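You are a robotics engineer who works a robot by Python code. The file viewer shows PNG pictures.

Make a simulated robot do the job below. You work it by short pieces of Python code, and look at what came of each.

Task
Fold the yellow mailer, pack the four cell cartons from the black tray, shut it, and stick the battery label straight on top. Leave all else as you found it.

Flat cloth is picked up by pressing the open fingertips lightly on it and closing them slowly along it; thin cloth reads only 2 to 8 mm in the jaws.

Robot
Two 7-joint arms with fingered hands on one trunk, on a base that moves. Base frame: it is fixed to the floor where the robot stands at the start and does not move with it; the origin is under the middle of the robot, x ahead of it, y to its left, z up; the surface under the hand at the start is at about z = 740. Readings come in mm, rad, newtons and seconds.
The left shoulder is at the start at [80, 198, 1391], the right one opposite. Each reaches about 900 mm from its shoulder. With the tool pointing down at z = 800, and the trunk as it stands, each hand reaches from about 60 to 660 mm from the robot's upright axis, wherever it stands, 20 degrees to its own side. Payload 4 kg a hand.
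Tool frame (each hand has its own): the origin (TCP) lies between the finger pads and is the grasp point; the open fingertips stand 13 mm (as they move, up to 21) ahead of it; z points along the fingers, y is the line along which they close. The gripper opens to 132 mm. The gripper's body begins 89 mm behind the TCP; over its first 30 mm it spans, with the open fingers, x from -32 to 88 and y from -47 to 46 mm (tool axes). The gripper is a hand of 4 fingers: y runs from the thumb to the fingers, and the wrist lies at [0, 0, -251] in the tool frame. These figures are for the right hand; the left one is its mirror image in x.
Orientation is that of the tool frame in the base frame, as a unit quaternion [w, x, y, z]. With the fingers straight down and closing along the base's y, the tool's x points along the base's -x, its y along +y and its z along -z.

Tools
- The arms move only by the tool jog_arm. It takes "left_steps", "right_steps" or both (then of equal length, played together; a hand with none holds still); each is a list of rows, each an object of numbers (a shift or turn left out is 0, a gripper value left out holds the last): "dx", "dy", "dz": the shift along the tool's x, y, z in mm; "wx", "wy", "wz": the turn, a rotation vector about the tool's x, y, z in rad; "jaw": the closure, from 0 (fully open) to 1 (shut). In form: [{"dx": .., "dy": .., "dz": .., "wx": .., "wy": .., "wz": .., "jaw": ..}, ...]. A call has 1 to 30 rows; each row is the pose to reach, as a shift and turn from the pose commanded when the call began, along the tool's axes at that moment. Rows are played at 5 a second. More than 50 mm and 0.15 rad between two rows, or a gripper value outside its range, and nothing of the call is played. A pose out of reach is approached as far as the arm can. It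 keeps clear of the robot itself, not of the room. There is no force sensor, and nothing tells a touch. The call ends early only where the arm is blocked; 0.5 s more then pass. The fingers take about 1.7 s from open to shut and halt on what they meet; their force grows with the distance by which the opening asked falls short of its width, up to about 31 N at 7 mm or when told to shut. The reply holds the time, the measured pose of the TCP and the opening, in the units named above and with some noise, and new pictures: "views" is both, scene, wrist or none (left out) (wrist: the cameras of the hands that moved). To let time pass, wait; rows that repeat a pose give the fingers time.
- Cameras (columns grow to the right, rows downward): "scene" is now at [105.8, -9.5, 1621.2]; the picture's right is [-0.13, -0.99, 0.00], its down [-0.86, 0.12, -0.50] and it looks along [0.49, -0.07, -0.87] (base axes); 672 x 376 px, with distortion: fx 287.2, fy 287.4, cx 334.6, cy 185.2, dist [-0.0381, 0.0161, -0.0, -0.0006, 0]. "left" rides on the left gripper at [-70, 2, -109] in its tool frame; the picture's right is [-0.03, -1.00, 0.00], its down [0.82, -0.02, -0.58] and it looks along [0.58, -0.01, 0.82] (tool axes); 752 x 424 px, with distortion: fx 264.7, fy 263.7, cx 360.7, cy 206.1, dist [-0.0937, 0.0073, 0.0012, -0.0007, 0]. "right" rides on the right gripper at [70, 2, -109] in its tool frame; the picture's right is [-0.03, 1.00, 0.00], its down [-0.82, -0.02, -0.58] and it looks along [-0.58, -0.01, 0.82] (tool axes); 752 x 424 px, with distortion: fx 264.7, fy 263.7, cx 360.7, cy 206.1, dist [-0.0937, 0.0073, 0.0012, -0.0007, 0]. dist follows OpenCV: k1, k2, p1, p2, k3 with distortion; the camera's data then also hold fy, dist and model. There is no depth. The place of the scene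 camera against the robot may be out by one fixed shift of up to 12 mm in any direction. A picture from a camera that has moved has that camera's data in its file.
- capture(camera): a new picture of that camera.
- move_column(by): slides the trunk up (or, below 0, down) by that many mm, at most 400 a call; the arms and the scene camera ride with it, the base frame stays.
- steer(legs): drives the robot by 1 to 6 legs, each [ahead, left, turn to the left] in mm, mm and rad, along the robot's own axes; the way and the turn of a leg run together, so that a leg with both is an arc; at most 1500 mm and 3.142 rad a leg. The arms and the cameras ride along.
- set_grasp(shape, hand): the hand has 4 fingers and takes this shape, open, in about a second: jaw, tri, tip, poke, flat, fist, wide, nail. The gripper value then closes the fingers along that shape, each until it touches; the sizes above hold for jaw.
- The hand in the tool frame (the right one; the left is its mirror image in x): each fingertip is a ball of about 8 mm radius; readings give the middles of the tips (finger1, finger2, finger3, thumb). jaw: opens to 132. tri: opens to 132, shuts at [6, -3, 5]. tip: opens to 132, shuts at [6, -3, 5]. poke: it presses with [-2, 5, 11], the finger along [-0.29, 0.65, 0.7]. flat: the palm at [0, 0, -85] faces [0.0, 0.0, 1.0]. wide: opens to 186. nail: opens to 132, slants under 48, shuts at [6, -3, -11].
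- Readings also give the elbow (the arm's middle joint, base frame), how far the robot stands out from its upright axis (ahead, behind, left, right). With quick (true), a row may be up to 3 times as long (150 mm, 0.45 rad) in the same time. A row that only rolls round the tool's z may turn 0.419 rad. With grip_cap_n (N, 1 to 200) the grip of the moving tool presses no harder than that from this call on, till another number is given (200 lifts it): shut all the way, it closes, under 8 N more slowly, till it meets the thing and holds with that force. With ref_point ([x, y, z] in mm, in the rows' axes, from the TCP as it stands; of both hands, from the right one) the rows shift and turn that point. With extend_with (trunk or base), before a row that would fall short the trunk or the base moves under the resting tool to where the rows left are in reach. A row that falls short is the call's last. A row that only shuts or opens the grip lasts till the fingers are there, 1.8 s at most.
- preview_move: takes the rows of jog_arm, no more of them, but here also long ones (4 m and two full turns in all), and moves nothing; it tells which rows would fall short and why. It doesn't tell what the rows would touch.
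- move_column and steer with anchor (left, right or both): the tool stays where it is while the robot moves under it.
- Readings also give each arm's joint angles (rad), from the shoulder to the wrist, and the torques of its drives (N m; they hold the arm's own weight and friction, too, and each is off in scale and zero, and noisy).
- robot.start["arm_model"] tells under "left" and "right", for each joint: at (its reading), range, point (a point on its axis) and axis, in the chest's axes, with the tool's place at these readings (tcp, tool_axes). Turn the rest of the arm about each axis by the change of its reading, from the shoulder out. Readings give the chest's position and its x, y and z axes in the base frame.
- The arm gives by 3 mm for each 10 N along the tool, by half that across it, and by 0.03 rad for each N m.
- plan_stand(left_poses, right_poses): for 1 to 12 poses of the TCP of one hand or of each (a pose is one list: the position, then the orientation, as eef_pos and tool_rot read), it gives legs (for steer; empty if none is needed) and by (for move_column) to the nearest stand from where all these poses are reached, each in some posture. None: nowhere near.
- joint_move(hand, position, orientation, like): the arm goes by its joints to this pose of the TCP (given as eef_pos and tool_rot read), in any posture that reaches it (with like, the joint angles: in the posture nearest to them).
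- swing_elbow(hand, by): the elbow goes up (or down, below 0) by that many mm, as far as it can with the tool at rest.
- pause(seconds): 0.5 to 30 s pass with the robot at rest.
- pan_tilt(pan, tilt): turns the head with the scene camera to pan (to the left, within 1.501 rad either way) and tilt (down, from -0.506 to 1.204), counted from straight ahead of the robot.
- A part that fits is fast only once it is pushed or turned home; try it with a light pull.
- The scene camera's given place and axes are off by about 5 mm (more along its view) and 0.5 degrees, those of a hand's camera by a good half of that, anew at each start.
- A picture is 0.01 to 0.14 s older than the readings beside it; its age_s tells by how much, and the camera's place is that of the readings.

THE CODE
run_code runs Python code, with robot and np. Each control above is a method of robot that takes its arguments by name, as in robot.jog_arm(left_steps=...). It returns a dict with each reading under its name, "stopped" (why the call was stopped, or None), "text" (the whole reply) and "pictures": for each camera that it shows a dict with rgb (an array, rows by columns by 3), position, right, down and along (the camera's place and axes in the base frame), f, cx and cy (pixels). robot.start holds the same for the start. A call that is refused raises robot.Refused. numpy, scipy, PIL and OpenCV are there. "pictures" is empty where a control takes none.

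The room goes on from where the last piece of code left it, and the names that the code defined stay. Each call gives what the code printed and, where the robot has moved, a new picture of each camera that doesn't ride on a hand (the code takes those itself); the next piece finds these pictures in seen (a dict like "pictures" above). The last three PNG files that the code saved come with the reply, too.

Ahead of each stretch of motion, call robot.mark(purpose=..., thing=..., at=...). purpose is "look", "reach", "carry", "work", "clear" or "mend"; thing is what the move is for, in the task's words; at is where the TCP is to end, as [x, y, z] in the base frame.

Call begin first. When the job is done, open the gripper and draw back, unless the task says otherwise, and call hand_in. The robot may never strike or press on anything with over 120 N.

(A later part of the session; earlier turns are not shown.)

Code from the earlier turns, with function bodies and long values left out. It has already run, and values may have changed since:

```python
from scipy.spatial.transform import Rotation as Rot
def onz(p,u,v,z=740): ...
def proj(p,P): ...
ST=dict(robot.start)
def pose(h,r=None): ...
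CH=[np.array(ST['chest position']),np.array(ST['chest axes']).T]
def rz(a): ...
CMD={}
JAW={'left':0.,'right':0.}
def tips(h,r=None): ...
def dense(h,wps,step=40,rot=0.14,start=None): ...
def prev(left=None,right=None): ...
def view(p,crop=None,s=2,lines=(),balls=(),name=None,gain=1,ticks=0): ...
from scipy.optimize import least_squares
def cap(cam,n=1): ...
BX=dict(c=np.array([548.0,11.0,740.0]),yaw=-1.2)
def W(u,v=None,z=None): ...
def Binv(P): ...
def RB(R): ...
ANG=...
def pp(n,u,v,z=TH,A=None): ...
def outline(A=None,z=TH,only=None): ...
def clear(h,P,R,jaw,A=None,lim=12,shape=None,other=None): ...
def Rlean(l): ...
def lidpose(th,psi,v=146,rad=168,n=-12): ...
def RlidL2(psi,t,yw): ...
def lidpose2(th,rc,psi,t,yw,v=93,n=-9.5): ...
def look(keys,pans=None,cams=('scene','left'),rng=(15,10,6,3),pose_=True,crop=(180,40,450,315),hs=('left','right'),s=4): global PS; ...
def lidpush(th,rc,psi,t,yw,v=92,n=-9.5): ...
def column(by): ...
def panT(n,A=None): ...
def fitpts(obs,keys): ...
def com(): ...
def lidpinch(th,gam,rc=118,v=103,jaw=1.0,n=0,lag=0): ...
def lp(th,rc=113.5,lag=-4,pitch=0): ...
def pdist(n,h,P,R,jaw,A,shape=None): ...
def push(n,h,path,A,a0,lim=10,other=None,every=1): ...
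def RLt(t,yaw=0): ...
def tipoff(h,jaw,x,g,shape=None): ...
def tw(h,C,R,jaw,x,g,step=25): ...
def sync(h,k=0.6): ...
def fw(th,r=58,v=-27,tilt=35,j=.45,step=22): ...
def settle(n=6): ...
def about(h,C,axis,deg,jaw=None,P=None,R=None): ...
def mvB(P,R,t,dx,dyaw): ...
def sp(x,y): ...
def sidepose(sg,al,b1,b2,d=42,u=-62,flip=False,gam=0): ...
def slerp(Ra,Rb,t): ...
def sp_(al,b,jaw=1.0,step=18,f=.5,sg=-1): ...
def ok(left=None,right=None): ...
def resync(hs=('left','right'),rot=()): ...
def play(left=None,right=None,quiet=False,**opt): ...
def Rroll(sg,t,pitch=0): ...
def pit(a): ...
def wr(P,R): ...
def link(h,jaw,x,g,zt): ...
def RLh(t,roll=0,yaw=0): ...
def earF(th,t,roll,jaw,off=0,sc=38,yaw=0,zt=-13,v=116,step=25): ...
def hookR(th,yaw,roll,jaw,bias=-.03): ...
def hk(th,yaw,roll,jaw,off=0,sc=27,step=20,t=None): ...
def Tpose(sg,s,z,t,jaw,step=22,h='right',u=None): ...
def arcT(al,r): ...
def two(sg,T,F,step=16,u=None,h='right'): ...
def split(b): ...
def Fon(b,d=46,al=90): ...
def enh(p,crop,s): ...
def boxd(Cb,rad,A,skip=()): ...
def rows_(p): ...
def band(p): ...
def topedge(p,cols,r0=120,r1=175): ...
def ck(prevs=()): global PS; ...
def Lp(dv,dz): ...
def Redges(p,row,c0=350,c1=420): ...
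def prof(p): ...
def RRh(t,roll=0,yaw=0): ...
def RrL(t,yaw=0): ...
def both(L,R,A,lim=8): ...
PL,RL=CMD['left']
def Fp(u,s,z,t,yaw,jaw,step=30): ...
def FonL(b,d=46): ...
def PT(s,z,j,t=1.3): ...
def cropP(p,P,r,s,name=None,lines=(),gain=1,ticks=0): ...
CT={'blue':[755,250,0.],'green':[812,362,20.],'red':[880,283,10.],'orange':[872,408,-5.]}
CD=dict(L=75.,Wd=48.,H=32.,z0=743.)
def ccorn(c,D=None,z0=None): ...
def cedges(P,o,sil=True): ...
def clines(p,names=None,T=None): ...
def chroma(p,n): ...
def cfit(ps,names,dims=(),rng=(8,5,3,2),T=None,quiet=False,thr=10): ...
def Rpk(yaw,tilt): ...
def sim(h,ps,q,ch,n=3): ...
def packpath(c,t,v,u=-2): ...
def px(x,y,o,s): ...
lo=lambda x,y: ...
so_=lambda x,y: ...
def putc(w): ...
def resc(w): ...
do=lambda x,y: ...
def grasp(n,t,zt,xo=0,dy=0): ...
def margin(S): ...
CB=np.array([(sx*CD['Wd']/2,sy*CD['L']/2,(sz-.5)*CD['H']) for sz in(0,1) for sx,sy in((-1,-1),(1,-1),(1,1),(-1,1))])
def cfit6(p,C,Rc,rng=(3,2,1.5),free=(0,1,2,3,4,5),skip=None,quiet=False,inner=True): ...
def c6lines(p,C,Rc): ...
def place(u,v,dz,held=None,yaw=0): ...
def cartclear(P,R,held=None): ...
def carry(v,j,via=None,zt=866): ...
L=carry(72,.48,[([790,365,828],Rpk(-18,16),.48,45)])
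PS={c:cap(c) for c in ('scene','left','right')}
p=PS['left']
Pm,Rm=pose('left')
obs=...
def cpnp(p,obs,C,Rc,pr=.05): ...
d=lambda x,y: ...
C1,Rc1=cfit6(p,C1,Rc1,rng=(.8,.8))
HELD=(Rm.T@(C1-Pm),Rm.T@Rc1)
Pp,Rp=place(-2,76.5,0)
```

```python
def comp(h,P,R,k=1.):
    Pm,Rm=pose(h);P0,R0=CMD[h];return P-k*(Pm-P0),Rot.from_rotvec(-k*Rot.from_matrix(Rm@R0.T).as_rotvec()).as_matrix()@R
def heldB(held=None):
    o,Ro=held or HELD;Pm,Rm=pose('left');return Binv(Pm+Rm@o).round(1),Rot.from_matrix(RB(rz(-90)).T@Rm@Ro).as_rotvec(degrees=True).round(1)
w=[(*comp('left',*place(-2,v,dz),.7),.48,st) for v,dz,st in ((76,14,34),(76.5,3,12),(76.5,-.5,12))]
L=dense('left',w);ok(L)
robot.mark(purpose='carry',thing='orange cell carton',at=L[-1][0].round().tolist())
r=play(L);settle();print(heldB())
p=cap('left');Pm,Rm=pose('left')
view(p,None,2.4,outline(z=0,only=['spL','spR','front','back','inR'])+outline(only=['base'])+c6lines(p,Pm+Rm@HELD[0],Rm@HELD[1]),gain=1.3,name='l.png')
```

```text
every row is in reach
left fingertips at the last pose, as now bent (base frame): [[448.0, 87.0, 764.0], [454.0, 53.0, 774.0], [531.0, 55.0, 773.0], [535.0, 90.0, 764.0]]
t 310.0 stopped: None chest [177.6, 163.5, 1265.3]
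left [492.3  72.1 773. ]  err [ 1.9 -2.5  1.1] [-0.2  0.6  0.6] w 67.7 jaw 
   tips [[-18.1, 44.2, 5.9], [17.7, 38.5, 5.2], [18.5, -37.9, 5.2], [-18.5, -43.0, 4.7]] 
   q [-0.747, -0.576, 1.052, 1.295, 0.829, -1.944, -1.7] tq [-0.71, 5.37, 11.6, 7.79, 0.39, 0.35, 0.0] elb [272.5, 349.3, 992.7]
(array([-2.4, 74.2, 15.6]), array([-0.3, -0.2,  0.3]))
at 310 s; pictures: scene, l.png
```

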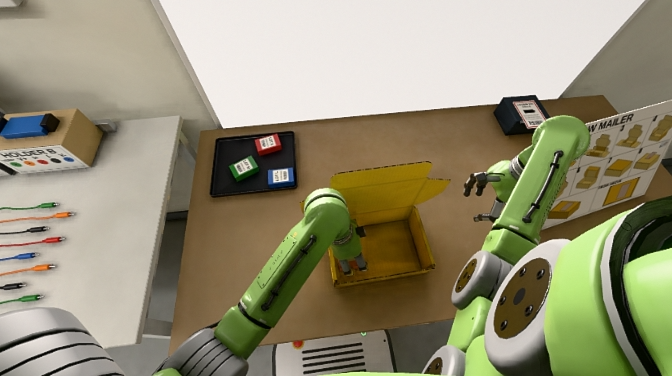

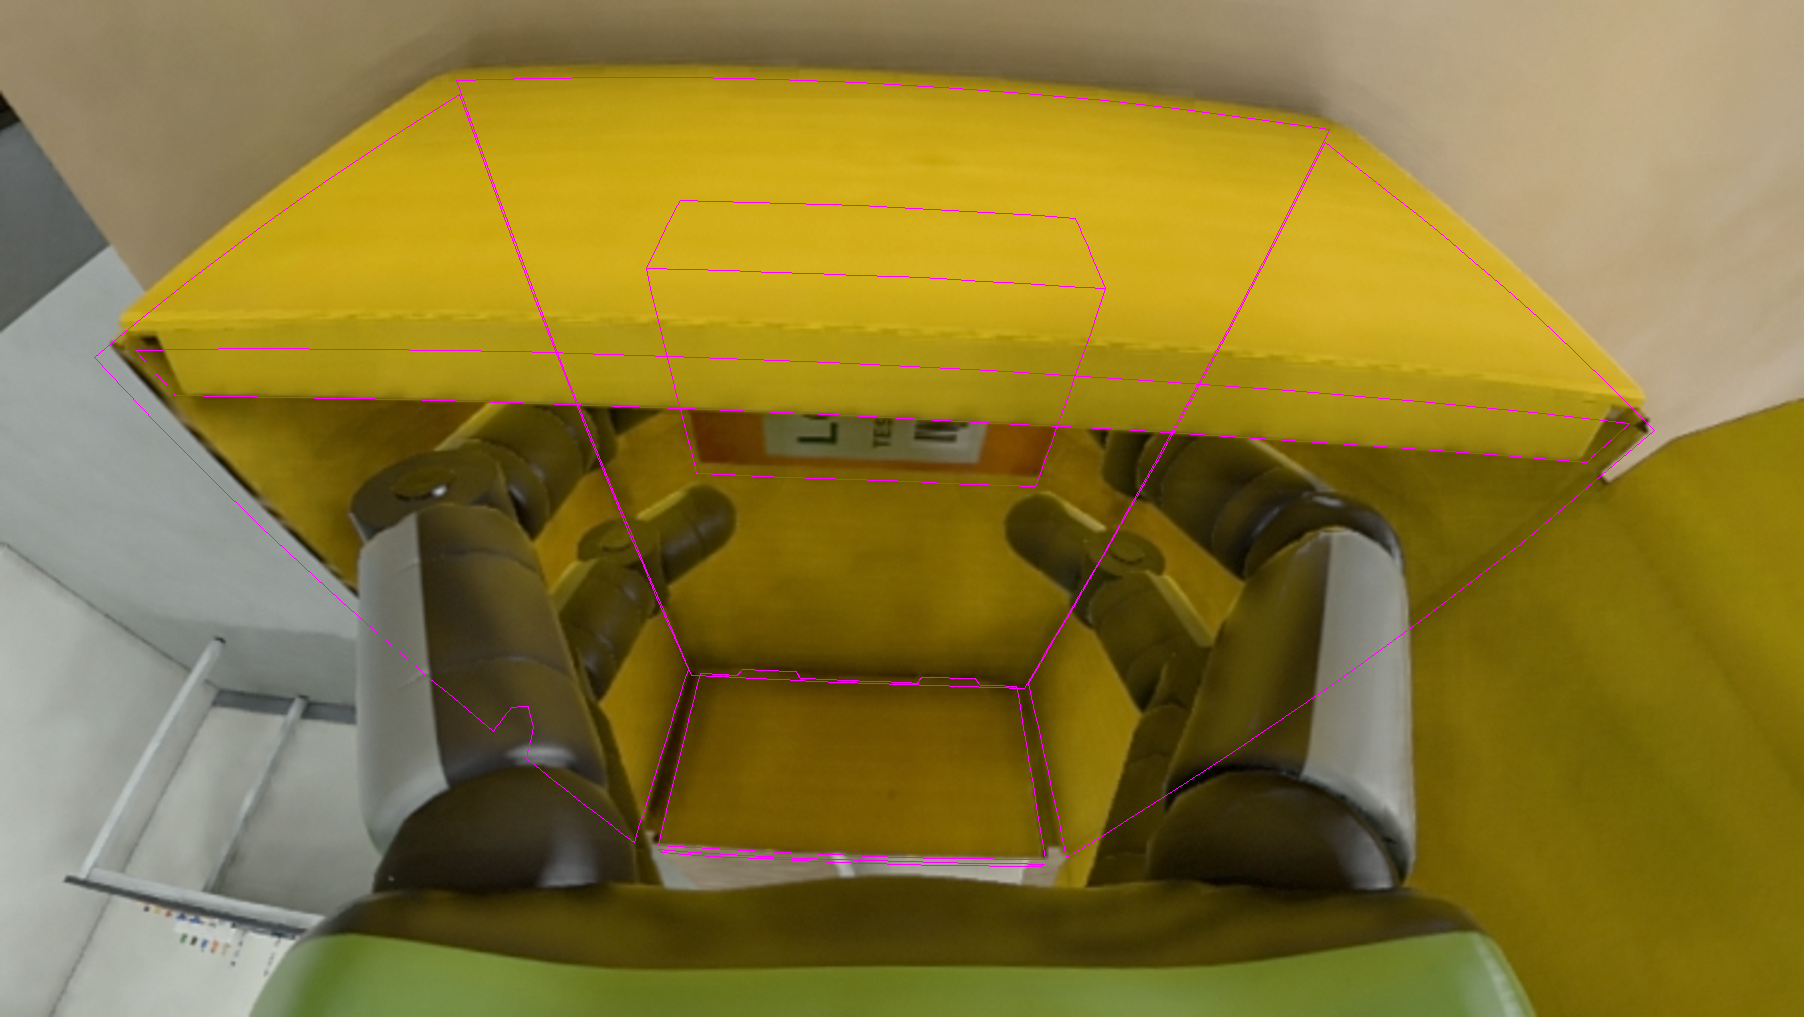

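```python
def back(j=.33,zt=858):
    return [(W(-14,150,zt-740),Rpk(BX['yaw']-90,-1),j,45),([494,228,zt-2],Rpk(-89,-5),j,34),([560,275,848],Rpk(-80,0),j,40)]
P0,R0_=CMD['left']
L1=dense('left',[(P0+[0,1,0],R0_,.36),(P0+[0,1,0],R0_,.36),(P0+[-1,3,30],R0_,.36,30),(P0+[-6,6,85],R0_,.36,30)])
robot.mark(purpose='clear',thing='orange cell carton',at=L1[-1][0].round().tolist())
r=play(L1,quiet=True);L8=cap('left')
Pg,Rg=grasp('red',13,757.8)
L=dense('left',back()+[([680,295,835],Rpk(-45,6),.33,45),([830,280,812],Rpk(5,12),.31,45),(Pg+[-8,-1,30],Rg,.31,45)])
S=sim('left',L+[(Pg,Rg)],ST['left_joint angles'],CH);print(len(L),margin(S),S[:,1].min(),S[:,2].max(),S[:,5].min(),S[:,7].max(),S[-1].round(2))
for l in L[:8]: print(l[0].round(),clear('left',*l,ANG,20))
prev(L+[(Pg,Rg,.31)])
Co=W(-2.4,75,15.2);Co,Rco=cfit6(L8,Co,RB(rz(-90)),rng=(3,2,1),free=(0,1,5));print(Binv(Co),Rot.from_matrix(RB(rz(-90)).T@Rco).as_rotvec(degrees=True))
view(L8,(150,0,600,290),3,outline(z=0,only=['spL','spR','front','back','inR'])+c6lines(L8,Co,Rco),gain=1.3,name='l.png')
```

```text
21 0.03564215076862515 -0.9106081513563387 1.4546003803400167 -2.586973117979529 0.03148569578081066 [-0.14  0.78  0.27  0.35  0.32 -1.41 -0.78  0.03]
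[482. 122. 857.] []
[480. 163. 858.] []
[487. 196. 857.] []
[494. 228. 856.] []
[516. 244. 853.] []
[538. 259. 851.] []
[560. 275. 848.] []
[584. 279. 845.] []
every row is in reach
left fingertips at the last pose, as now bent (base frame): [[879.0, 235.0, 750.0], [913.0, 242.0, 759.0], [891.0, 340.0, 759.0], [856.0, 333.0, 751.0]]
shift [1.5 1.8 0. ] turn [ 0.   0.  -1.3] n 42 med 0.32
[-0.868 76.769 15.2  ] [ 0.     0.    -1.265]
at 312 s; pictures: scene, l.png
```

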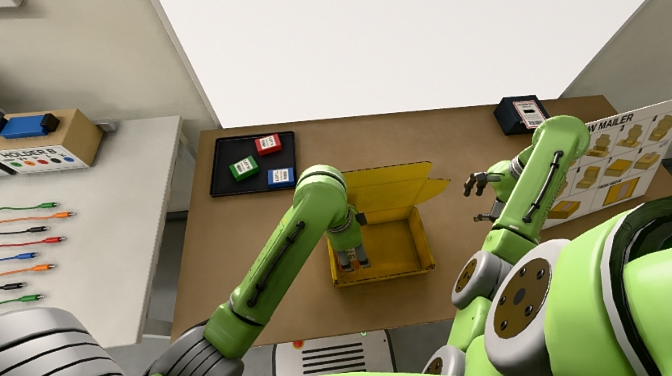

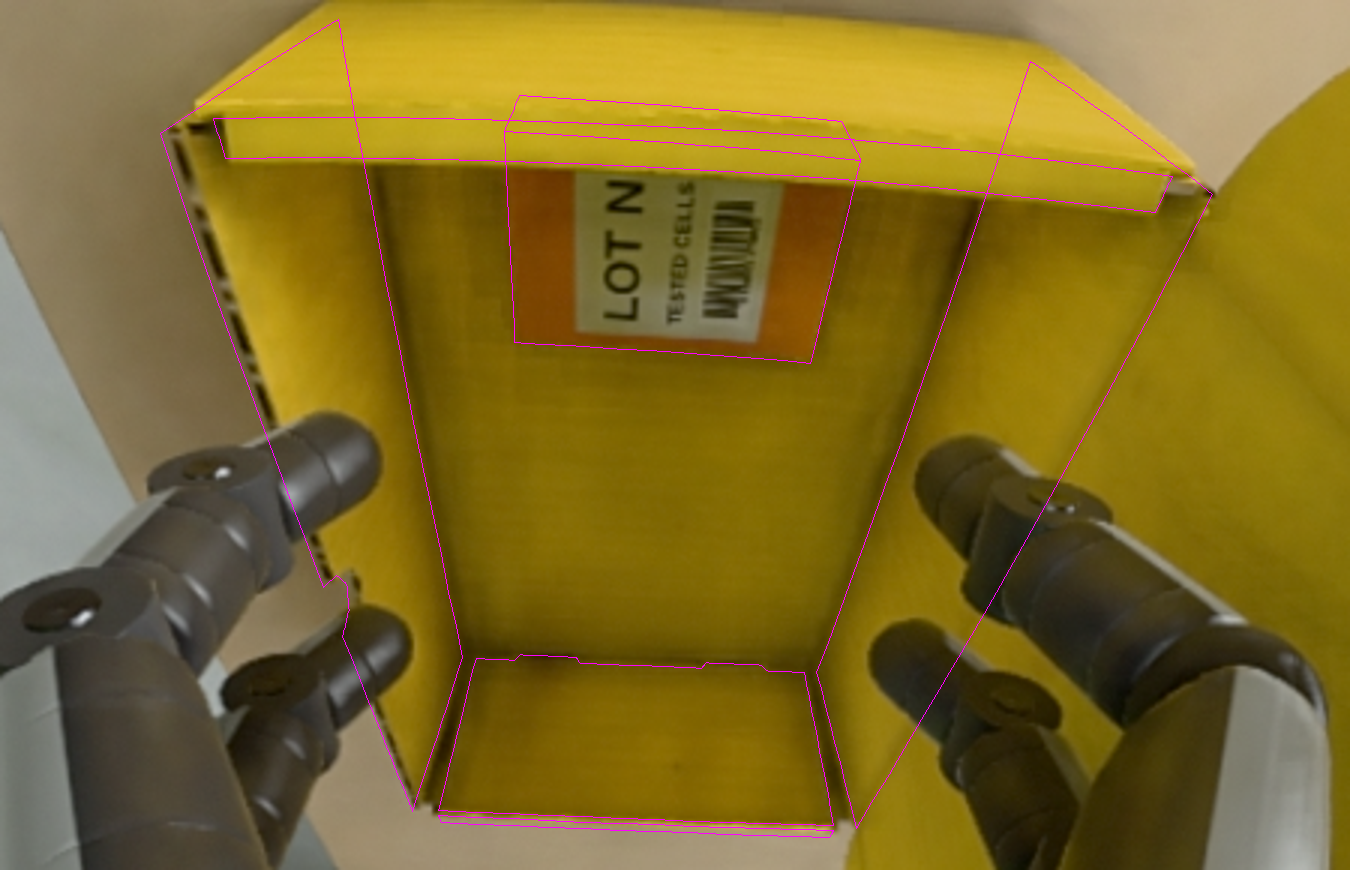

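```python
robot.mark(purpose='reach',thing='red cell carton',at=Pg.round().tolist())
r=play(L);settle();p=cap('left')
def refine(n,p,rng=(3.5,2,1)):
    c=CT[n];C,Rc=cfit6(p,np.array([c[0],c[1],CD['z0']+CD['H']/2]),rz(c[2]),rng=rng,free=(0,1,5));CT[n]=[C[0],C[1],np.degrees(np.arctan2(Rc[1,0],Rc[0,0]))];print(n,np.round(CT[n],1))
refine('red',p)
view(p,(150,0,600,290),3,clines(p,['red','green']),gain=1.4,name='l.png')
```

```text
t 316.3 stopped: None chest [177.9, 163.8, 1264.5]
left [877.  285.6 790.2]  err [ 1.4  0.8 -2.5] [0.  0.4 0.3] w 90.5 jaw 
   tips [[-17.9, 54.0, 6.7], [17.8, 52.1, 5.0], [18.1, -52.8, 5.7], [-18.1, -53.9, 6.5]] 
   q [-0.14, 0.627, 0.508, 0.38, 0.375, -1.559, -0.728] tq [-0.53, 17.96, 13.92, 7.48, 0.02, 0.33, -0.1] elb [524.6, 321.0, 1091.4]
shift [-1.   0.6  0. ] turn [0.  0.  0.1] n 88 med 0.62
red [883.7 286.7  12.2]
at 316 s; pictures: scene, l.png
```

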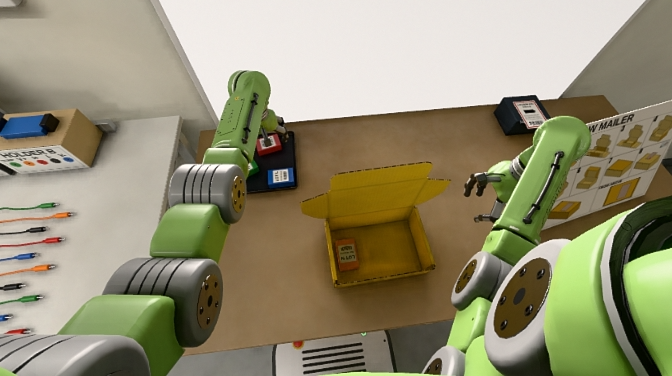

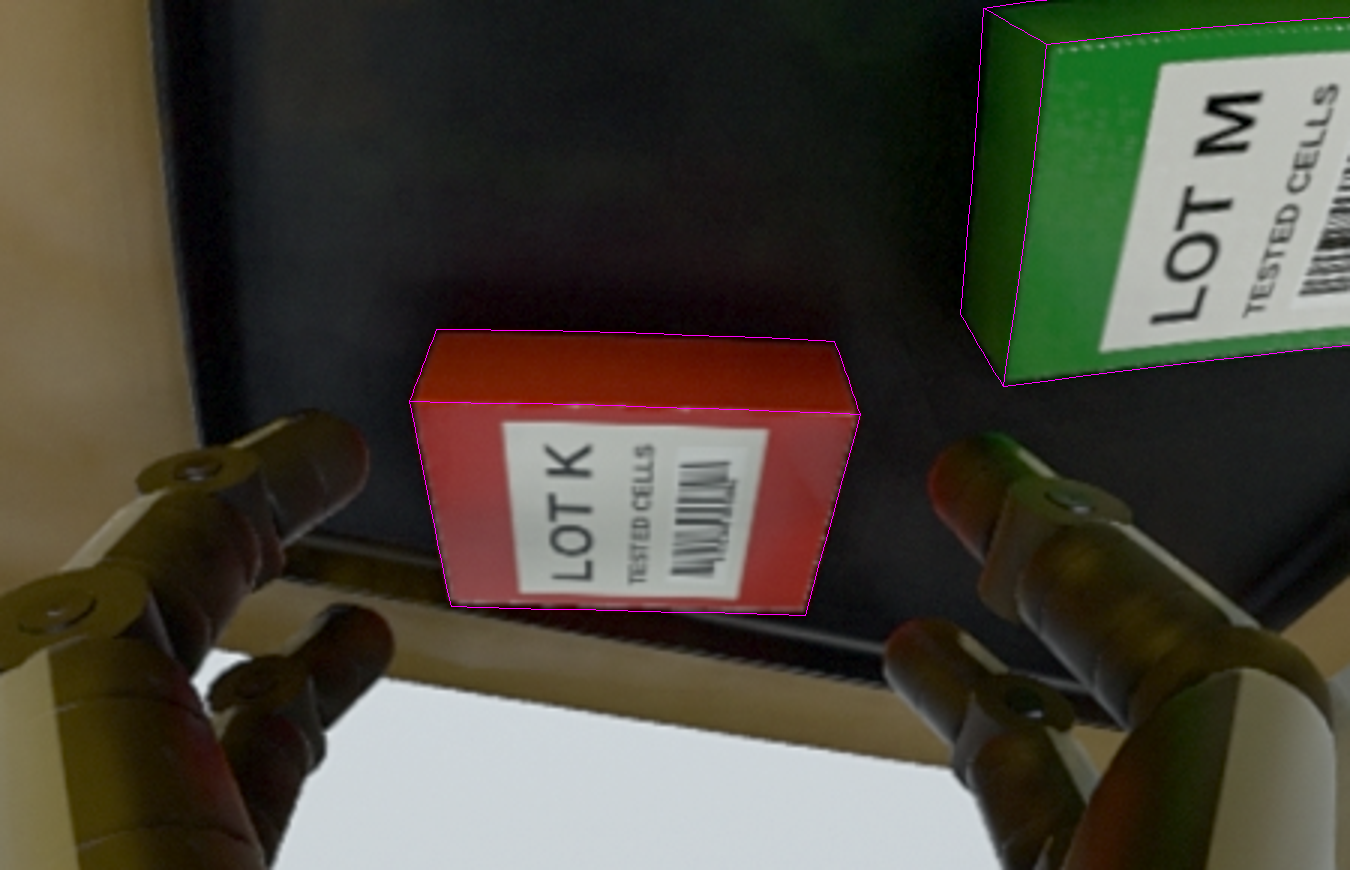

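```python
def pick(n,t,zt,dy=0,j0=None,lift=(-20,0,45),jc=.48):
    global HELD
    Pg,Rg=grasp(n,t,zt,dy=dy);Pc,Rc=comp('left',Pg,Rg);j0=JAW['left'] if j0 is None else j0
    L=dense('left',[(Pc+[-1.5,0,8],Rc,j0,30),(Pc,Rc,j0),(Pc,Rc,j0),(Pc,Rc,jc),(Pc,Rc,jc),(Pc,Rc,jc)])
    robot.mark(purpose='reach',thing=n+' cell carton',at=Pg.round().tolist())
    play(L);Pm,Rm=pose('left');print(tips('left').round(1))
    c=CT[n];C=np.array([c[0],c[1],CD['z0']+CD['H']/2]);o=Rm.T@(C-Pm);o[1]=0;HELD=(o,Rm.T@rz(c[2]))
    assert ST['left_gripper_width']>64
    L=dense('left',[(Pc+[0,0,12],Rc,jc),(Pc+lift,Rc,jc,36)])
    robot.mark(purpose='carry',thing=n+' cell carton',at=W(-2,0,25).round().tolist())
    play(L)
def inhand(name='l.png',rng=(1.5,1,.8),extra=()):
    global HELD,PL
    PL=p=cap('left');Pm,Rm=pose('left');C,Rc=cfit6(p,Pm+Rm@HELD[0],Rm@HELD[1],rng=rng);HELD=(Rm.T@(C-Pm),Rm.T@Rc);print('held',HELD[0].round(1))
    view(p,(150,0,600,290),3,c6lines(p,C,Rc)+list(extra),gain=1.4,name=name)
pick('red',13,757.8);inhand()
```

```text
t 319.0 stopped: None chest [178.2, 163.8, 1264.5]
left [882.  288.1 763.1]  err [ 0.8  2.5 -2. ] [-0.   0.8  0.4] w 71.0 jaw 
   tips [[-17.7, 41.9, 5.3], [18.0, 42.6, 5.6], [18.1, -43.9, 5.3], [-18.7, -45.1, 5.2]] 
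   q [-0.134, 0.737, 0.344, 0.335, 0.326, -1.429, -0.775] tq [-0.78, 17.49, 12.74, 6.72, -0.01, 0.1, -0.06] elb [534.0, 322.5, 1093.6]
[[875.2 243.7 754.1]
 [909.5 250.5 761.5]
 [891.  335.  761.9]
 [855.6 328.5 754. ]]
t 320.1 stopped: None chest [177.5, 163.5, 1265.9]
left [862.  286.4 807.4]  err [ 0.8  0.8 -2.7] [0.1 0.7 0.4] w 70.2 jaw 
   tips [[-17.7, 41.9, 5.3], [18.0, 42.6, 5.6], [18.1, -43.9, 5.3], [-18.6, -44.0, 5.3]] 
   q [-0.143, 0.49, 0.63, 0.494, 0.429, -1.688, -0.681] tq [-0.8, 17.67, 13.87, 7.34, 0.08, 0.23, -0.05] elb [498.9, 324.8, 1076.0]
shift [ 1.   1.2 -1.5] turn [ 0.2 -1.  -0.1] n 68 med 0.19
held [ 0.4 -0.9 10.1]
at 320 s; pictures: scene, l.png
```

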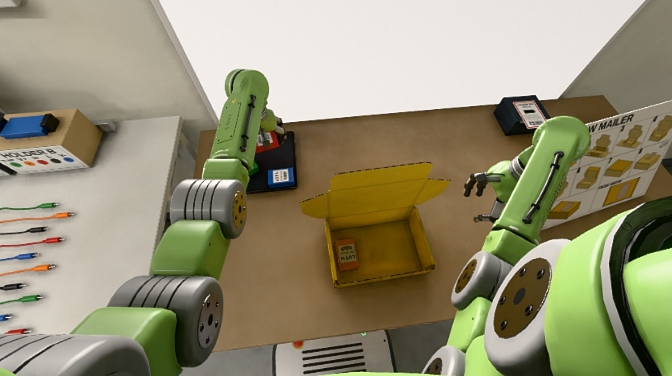

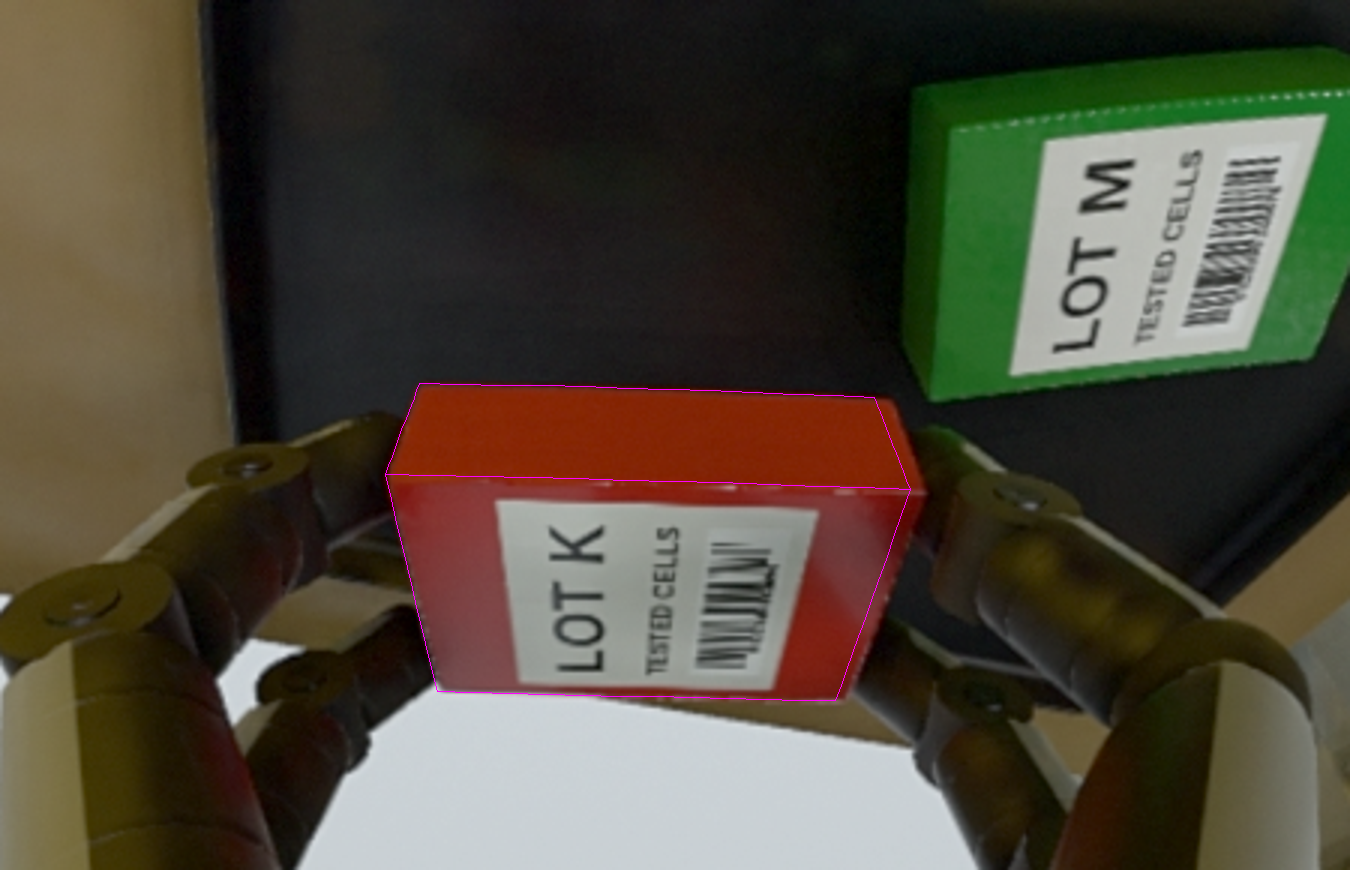

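```python
HELD=(HELD[0]+[-1.3,-.8,-2.5],HELD[1]);inhand('a.png',rng=(2,1.5,1,.8))
L=carry(18,.48,[([780,295,825],Rpk(-18,11),.48,45)])
S=sim('left',L,ST['left_joint angles'],CH);print(len(L),margin(S),S[:,1].min(),S[:,2].max(),S[:,5].min(),S[:,7].max())
for l in L[11:]: print(l[0].round(),clear('left',*l,ANG,18),np.array(cartclear(*l[:2])))
ok(L);assert margin(S)>0 and all(not clear('left',*l,ANG,12) for l in L)
robot.mark(purpose='carry',thing='red cell carton',at=W(-2,25,25).round().tolist())
r=play(L);settle()
PK={'orange':(Co,Rco)}
inhand(extra=outline(z=0,only=['spL','spR','front','back','inR'])+c6lines(cap('left'),Co,Rco));print(heldB())
```

```text
shift [-0.2  0.3  1. ] turn [-0.4 -1.  -0.1] n 71 med 0.27
held [-0.8 -2.1  6.6]
22 0.018492604617671993 -0.9277195203662533 1.4966297100397552 -2.5972671058061456 0.0010054402524226707
[585. 283. 841.] [] [235. 306.  78.]
[560. 275. 845.] [] [230. 295.  81.]
[538. 259. 851.] [] [216. 278.  86.]
[516. 244. 856.] [] [202. 261.  91.]
[494. 228. 862.] [] [189. 244.  96.]
[487. 196. 864.] [] [156. 211.  99.]
[480. 163. 866.] [] [124. 178. 102.]
[482. 123. 865.] [] [ 84. 137. 103.]
[485.  83. 864.] [] [ 45.  95. 105.]
[484.  57. 853.] [] [19. 69. 94.]
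[484.  31. 842.] [] [-7. 43. 83.]
every row is in reach
left fingertips at the last pose, as now bent (base frame): [[444.0, 45.0, 836.0], [445.0, 10.0, 842.0], [531.0, 12.0, 842.0], [530.0, 49.0, 835.0]]
t 325.0 stopped: None chest [177.7, 162.1, 1264.1]
left [487.6  28.3 843.5]  err [ 3.6 -3.1  1.7] [0.  0.8 0.5] w 70.6 jaw 
   tips [[-17.7, 41.9, 5.3], [18.0, 42.6, 5.6], [18.1, -43.9, 5.3], [-18.6, -44.0, 5.3]] 
   q [-0.885, -0.506, 1.295, 1.117, 0.883, -2.185, -1.422] tq [-0.44, 7.66, 12.71, 7.67, 0.19, 0.38, -0.09] elb [296.7, 312.9, 1023.5]
shift [ 0.6  1.1 -0.2] turn [ 0.5 -2.6  1.1] n 50 med 0.22
held [-2.  -2.7  6.5]
(array([-4.9, 16. , 96.7]), array([1.8, 0.5, 1.6]))
at 325 s; pictures: scene, a.png, l.png
```

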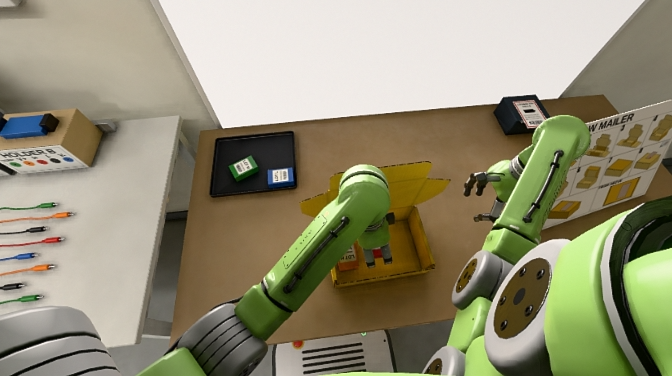

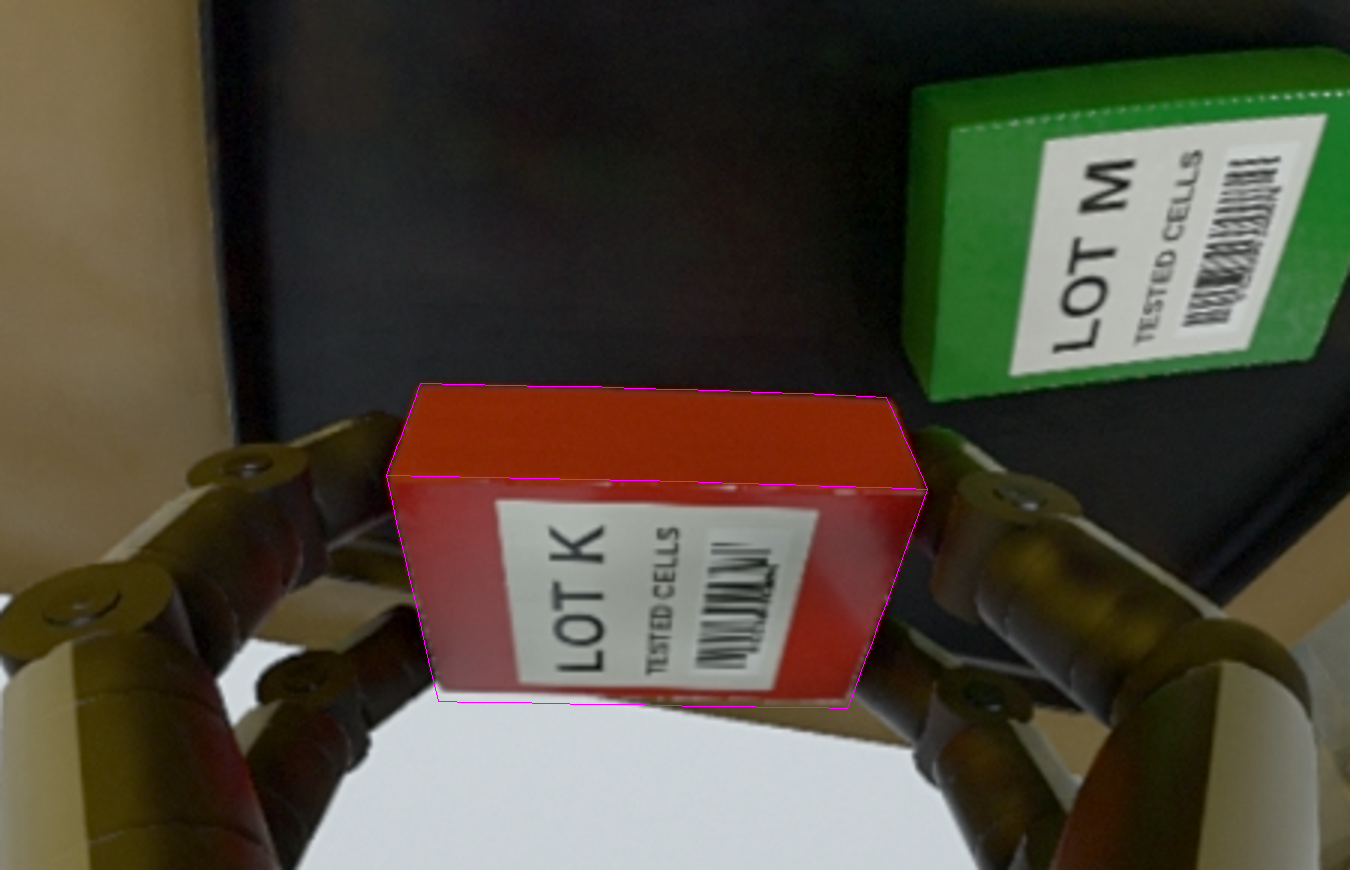

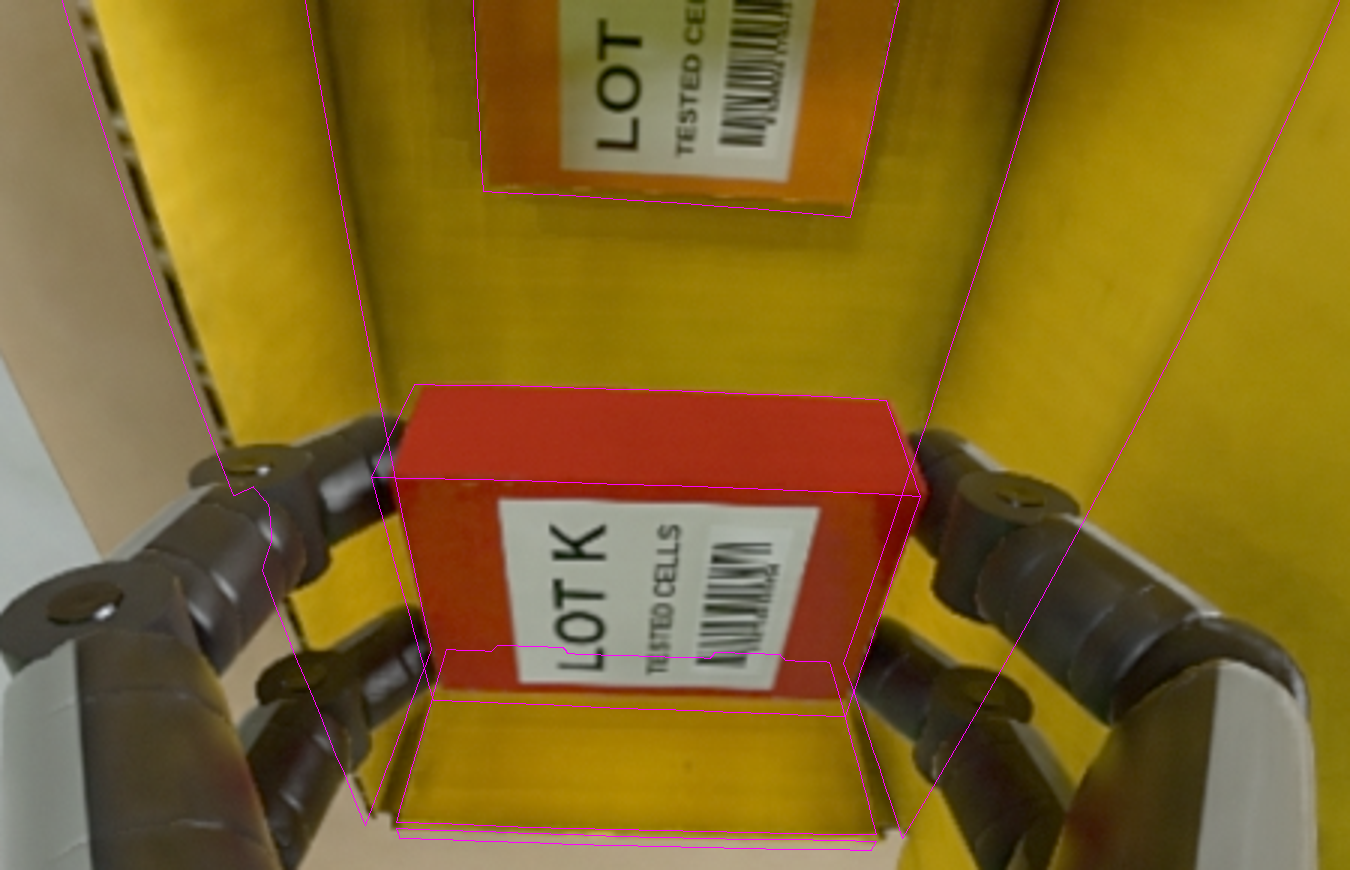

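```python
d=lambda x,y:px(x,y,(150,0),3)
p=PL;Pm,Rm=pose('left')
C1,Rc1=cpnp(p,[(0,d(419,385)),(3,d(890,399)),(4,d(390,475)),(7,d(926,490)),(5,d(438,690)),(6,d(846,700))],Pm+Rm@[-.5,-1,8],Rm@Rpk(0,13).T,pr=.3)
HELD=(Rm.T@(C1-Pm),Rm.T@Rc1);print(HELD[0],heldB())
e=Binv([onz(p,*d(486,185),767.6),onz(p,*d(850,206),767.6)]);print(e.round(1))
vt=e[:,1].min()-25-.5;print(vt)
w=[(*comp('left',*place(-1.5,v,dz),.8),.48,st) for v,dz,st in ((vt-8,28,30),(vt-6,6,12),(vt-1,2,12),(vt,.5,12))]
L=dense('left',w);ok(L);print(clear('left',*L[-1][:2],.36,ANG,12))
robot.mark(purpose='carry',thing='red cell carton',at=L[-1][0].round().tolist())
r=play(L);settle();print(heldB())
p=cap('left');Pm,Rm=pose('left')
view(p,(150,0,600,290),3,c6lines(p,Pm+Rm@HELD[0],Rm@HELD[1]),gain=1.4,name='l.png')
```

```text
pnp [ 2.8  1.2 -1.4] [-0.3  0.4 -0.6] 1.6
[-1.834 -3.821  9.166] (array([-3.7, 15.4, 94.1]), array([-0.5,  2. ,  0.3]))
[[-38.1  53.9  27.6]
 [ 35.4  53.3  27.6]]
27.77227641832561
every row is in reach
left fingertips at the last pose, as now bent (base frame): [[446.0, 57.0, 757.0], [447.0, 22.0, 765.0], [533.0, 24.0, 765.0], [532.0, 60.0, 757.0]]
['base:F-d(in) 3', 'base:T-d(in) 5', 'front:F-m(in) 6', 'table:F-d 6']
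t 326.7 stopped: None chest [177.6, 162.6, 1264.1]
left [488.2  42.5 763.8]  err [ 1.5 -1.1  0.2] [0.1 0.7 0.5] w 71.1 jaw 
   tips [[-17.7, 41.9, 5.3], [18.0, 42.6, 5.6], [18.1, -43.9, 5.3], [-18.6, -44.0, 5.3]] 
   q [-0.848, -0.503, 1.075, 1.164, 0.744, -1.897, -1.637] tq [-0.87, 6.74, 12.35, 7.79, 0.29, 0.27, -0.02] elb [285.1, 333.0, 992.7]
(array([-2.9, 29.2, 14.5]), array([-0.1,  0.1,  0.1]))
at 327 s; pictures: scene, l.png
```

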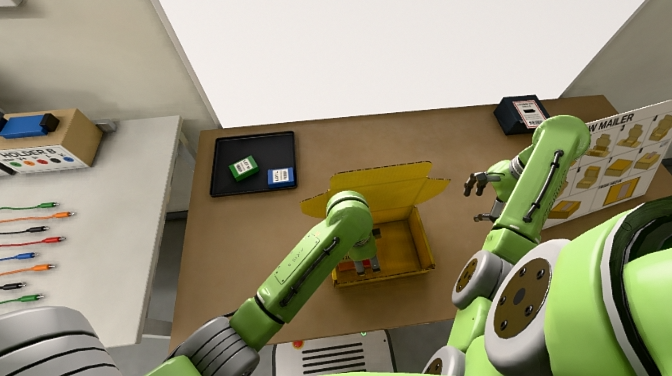

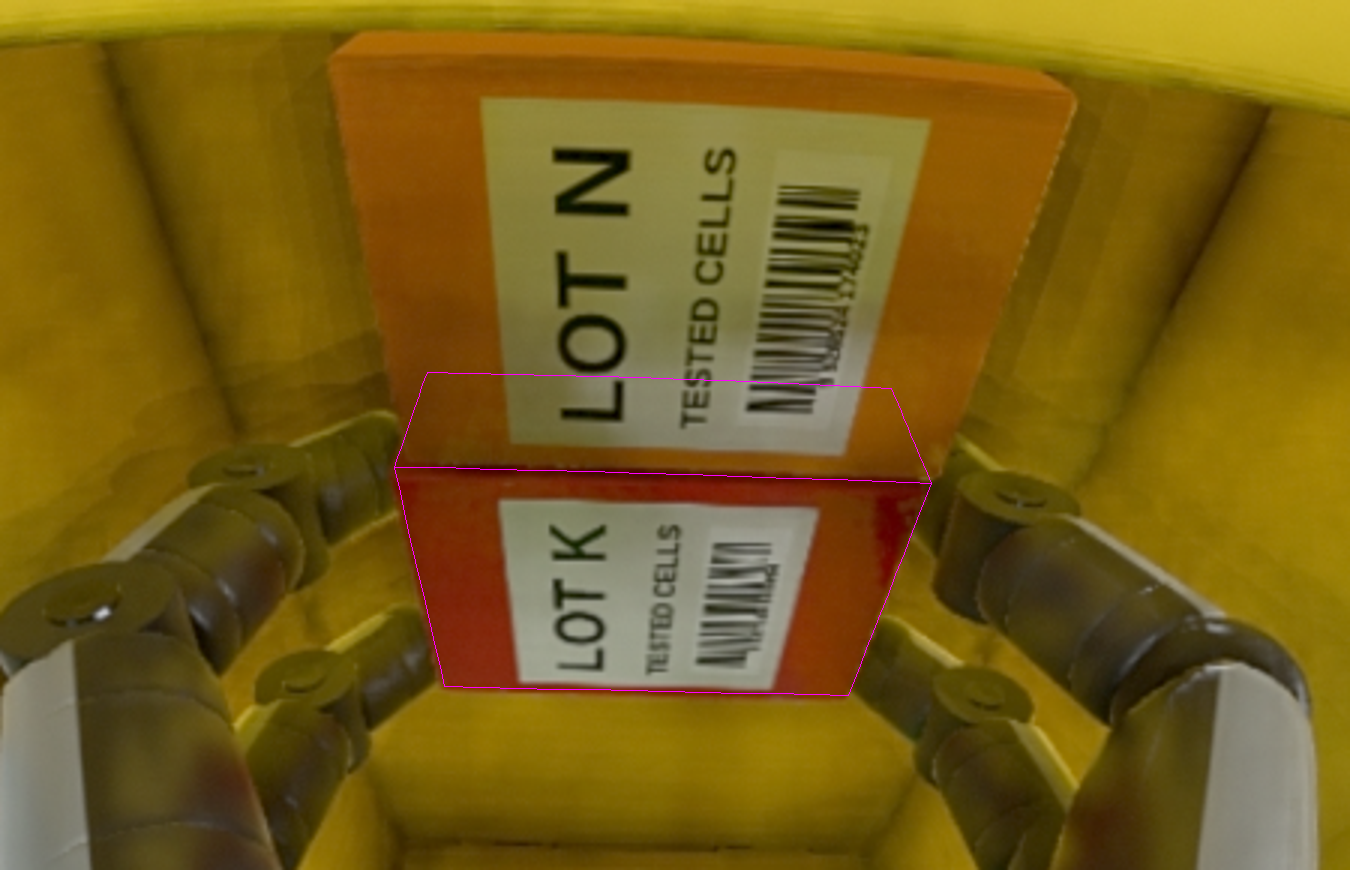

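```python
def leave(name,dv=30):
    P0,R0_=CMD['left'];z=Binv(P0)[2]
    L1=dense('left',[(P0,R0_,.36),(P0,R0_,.36),(P0+[0,1,30],R0_,.36,30),(P0+[-4,dv*.3,72],R0_,.36,42),(P0+[-8,dv,105-z],R0_,.36,42)])
    robot.mark(purpose='clear',thing=name+' cell carton',at=L1[-1][0].round().tolist())
    play(L1,quiet=True);return cap('left')
L8=leave('red')
view(L8,(150,0,600,330),3,outline(z=0,only=['spL','spR','inR']),gain=1.3,name='a.png')
Pg,Rg=grasp('green',4,756)
L=dense('left',back()+[([680,318,830],Rpk(-35,2),.33,45),([775,352,808],Rpk(18,4),.31,45),(Pg+[-3,-1,30],Rg,.31,45)])
S=sim('left',L+[(Pg,Rg)],ST['left_joint angles'],CH);print(len(L),margin(S),S[:,1].min(),S[:,2].max(),S[:,5].min(),S[:,7].max(),S[-1].round(2))
for l in L[:8]: print(l[0].round(),clear('left',*l,ANG,20))
ok(L+[(Pg,Rg,.31)]);assert margin(S)>0 and all(not clear('left',*l,ANG,11) for l in L)
robot.mark(purpose='reach',thing='green cell carton',at=Pg.round().tolist())
r=play(L);settle();p=cap('left');refine('green',p)
view(p,(150,0,600,290),3,clines(p,['blue','green']),gain=1.4,name='l.png')
```

```text
22 0.010820854158985926 -0.9362164659889861 1.4996532917278043 -2.5515928378274695 0.06769793053994405 [ 0.    0.36  0.72  0.44  0.52 -1.76 -0.58  0.  ]
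[479. 103. 849.] ['sideL:F-d(in) 20', 'spL:F-d(out) 17', 'spL:T-d(out) 18', 'inL:F-d(out) 18', 'inL:T-d(out) 19']
[479. 133. 854.] []
[480. 163. 858.] []
[487. 196. 857.] []
[494. 228. 856.] []
[516. 244. 853.] []
[538. 259. 851.] []
[560. 275. 848.] []
every row is in reach
left fingertips at the last pose, as now bent (base frame): [[806.0, 310.0, 753.0], [839.0, 325.0, 755.0], [796.0, 415.0, 755.0], [762.0, 400.0, 753.0]]
t 335.1 stopped: None chest [179.2, 163.6, 1264.7]
left [797.  361.  787.3]  err [-1.4  0.3 -3.7] [-0.1  0.7  0.3] w 90.4 jaw 
   tips [[-18.1, 53.3, 5.7], [17.8, 53.3, 4.8], [17.7, -53.1, 6.4], [-19.0, -53.4, 5.6]] 
   q [-0.002, 0.297, 0.855, 0.449, 0.569, -1.876, -0.518] tq [-1.08, 15.9, 13.18, 7.13, 0.14, 0.13, -0.08] elb [478.1, 356.2, 1070.2]
shift [-0.   0.8  0. ] turn [ 0.   0.  -0.5] n 90 med 0.36
green [801.7 362.7  24.4]
at 335 s; pictures: scene, a.png, l.png
```

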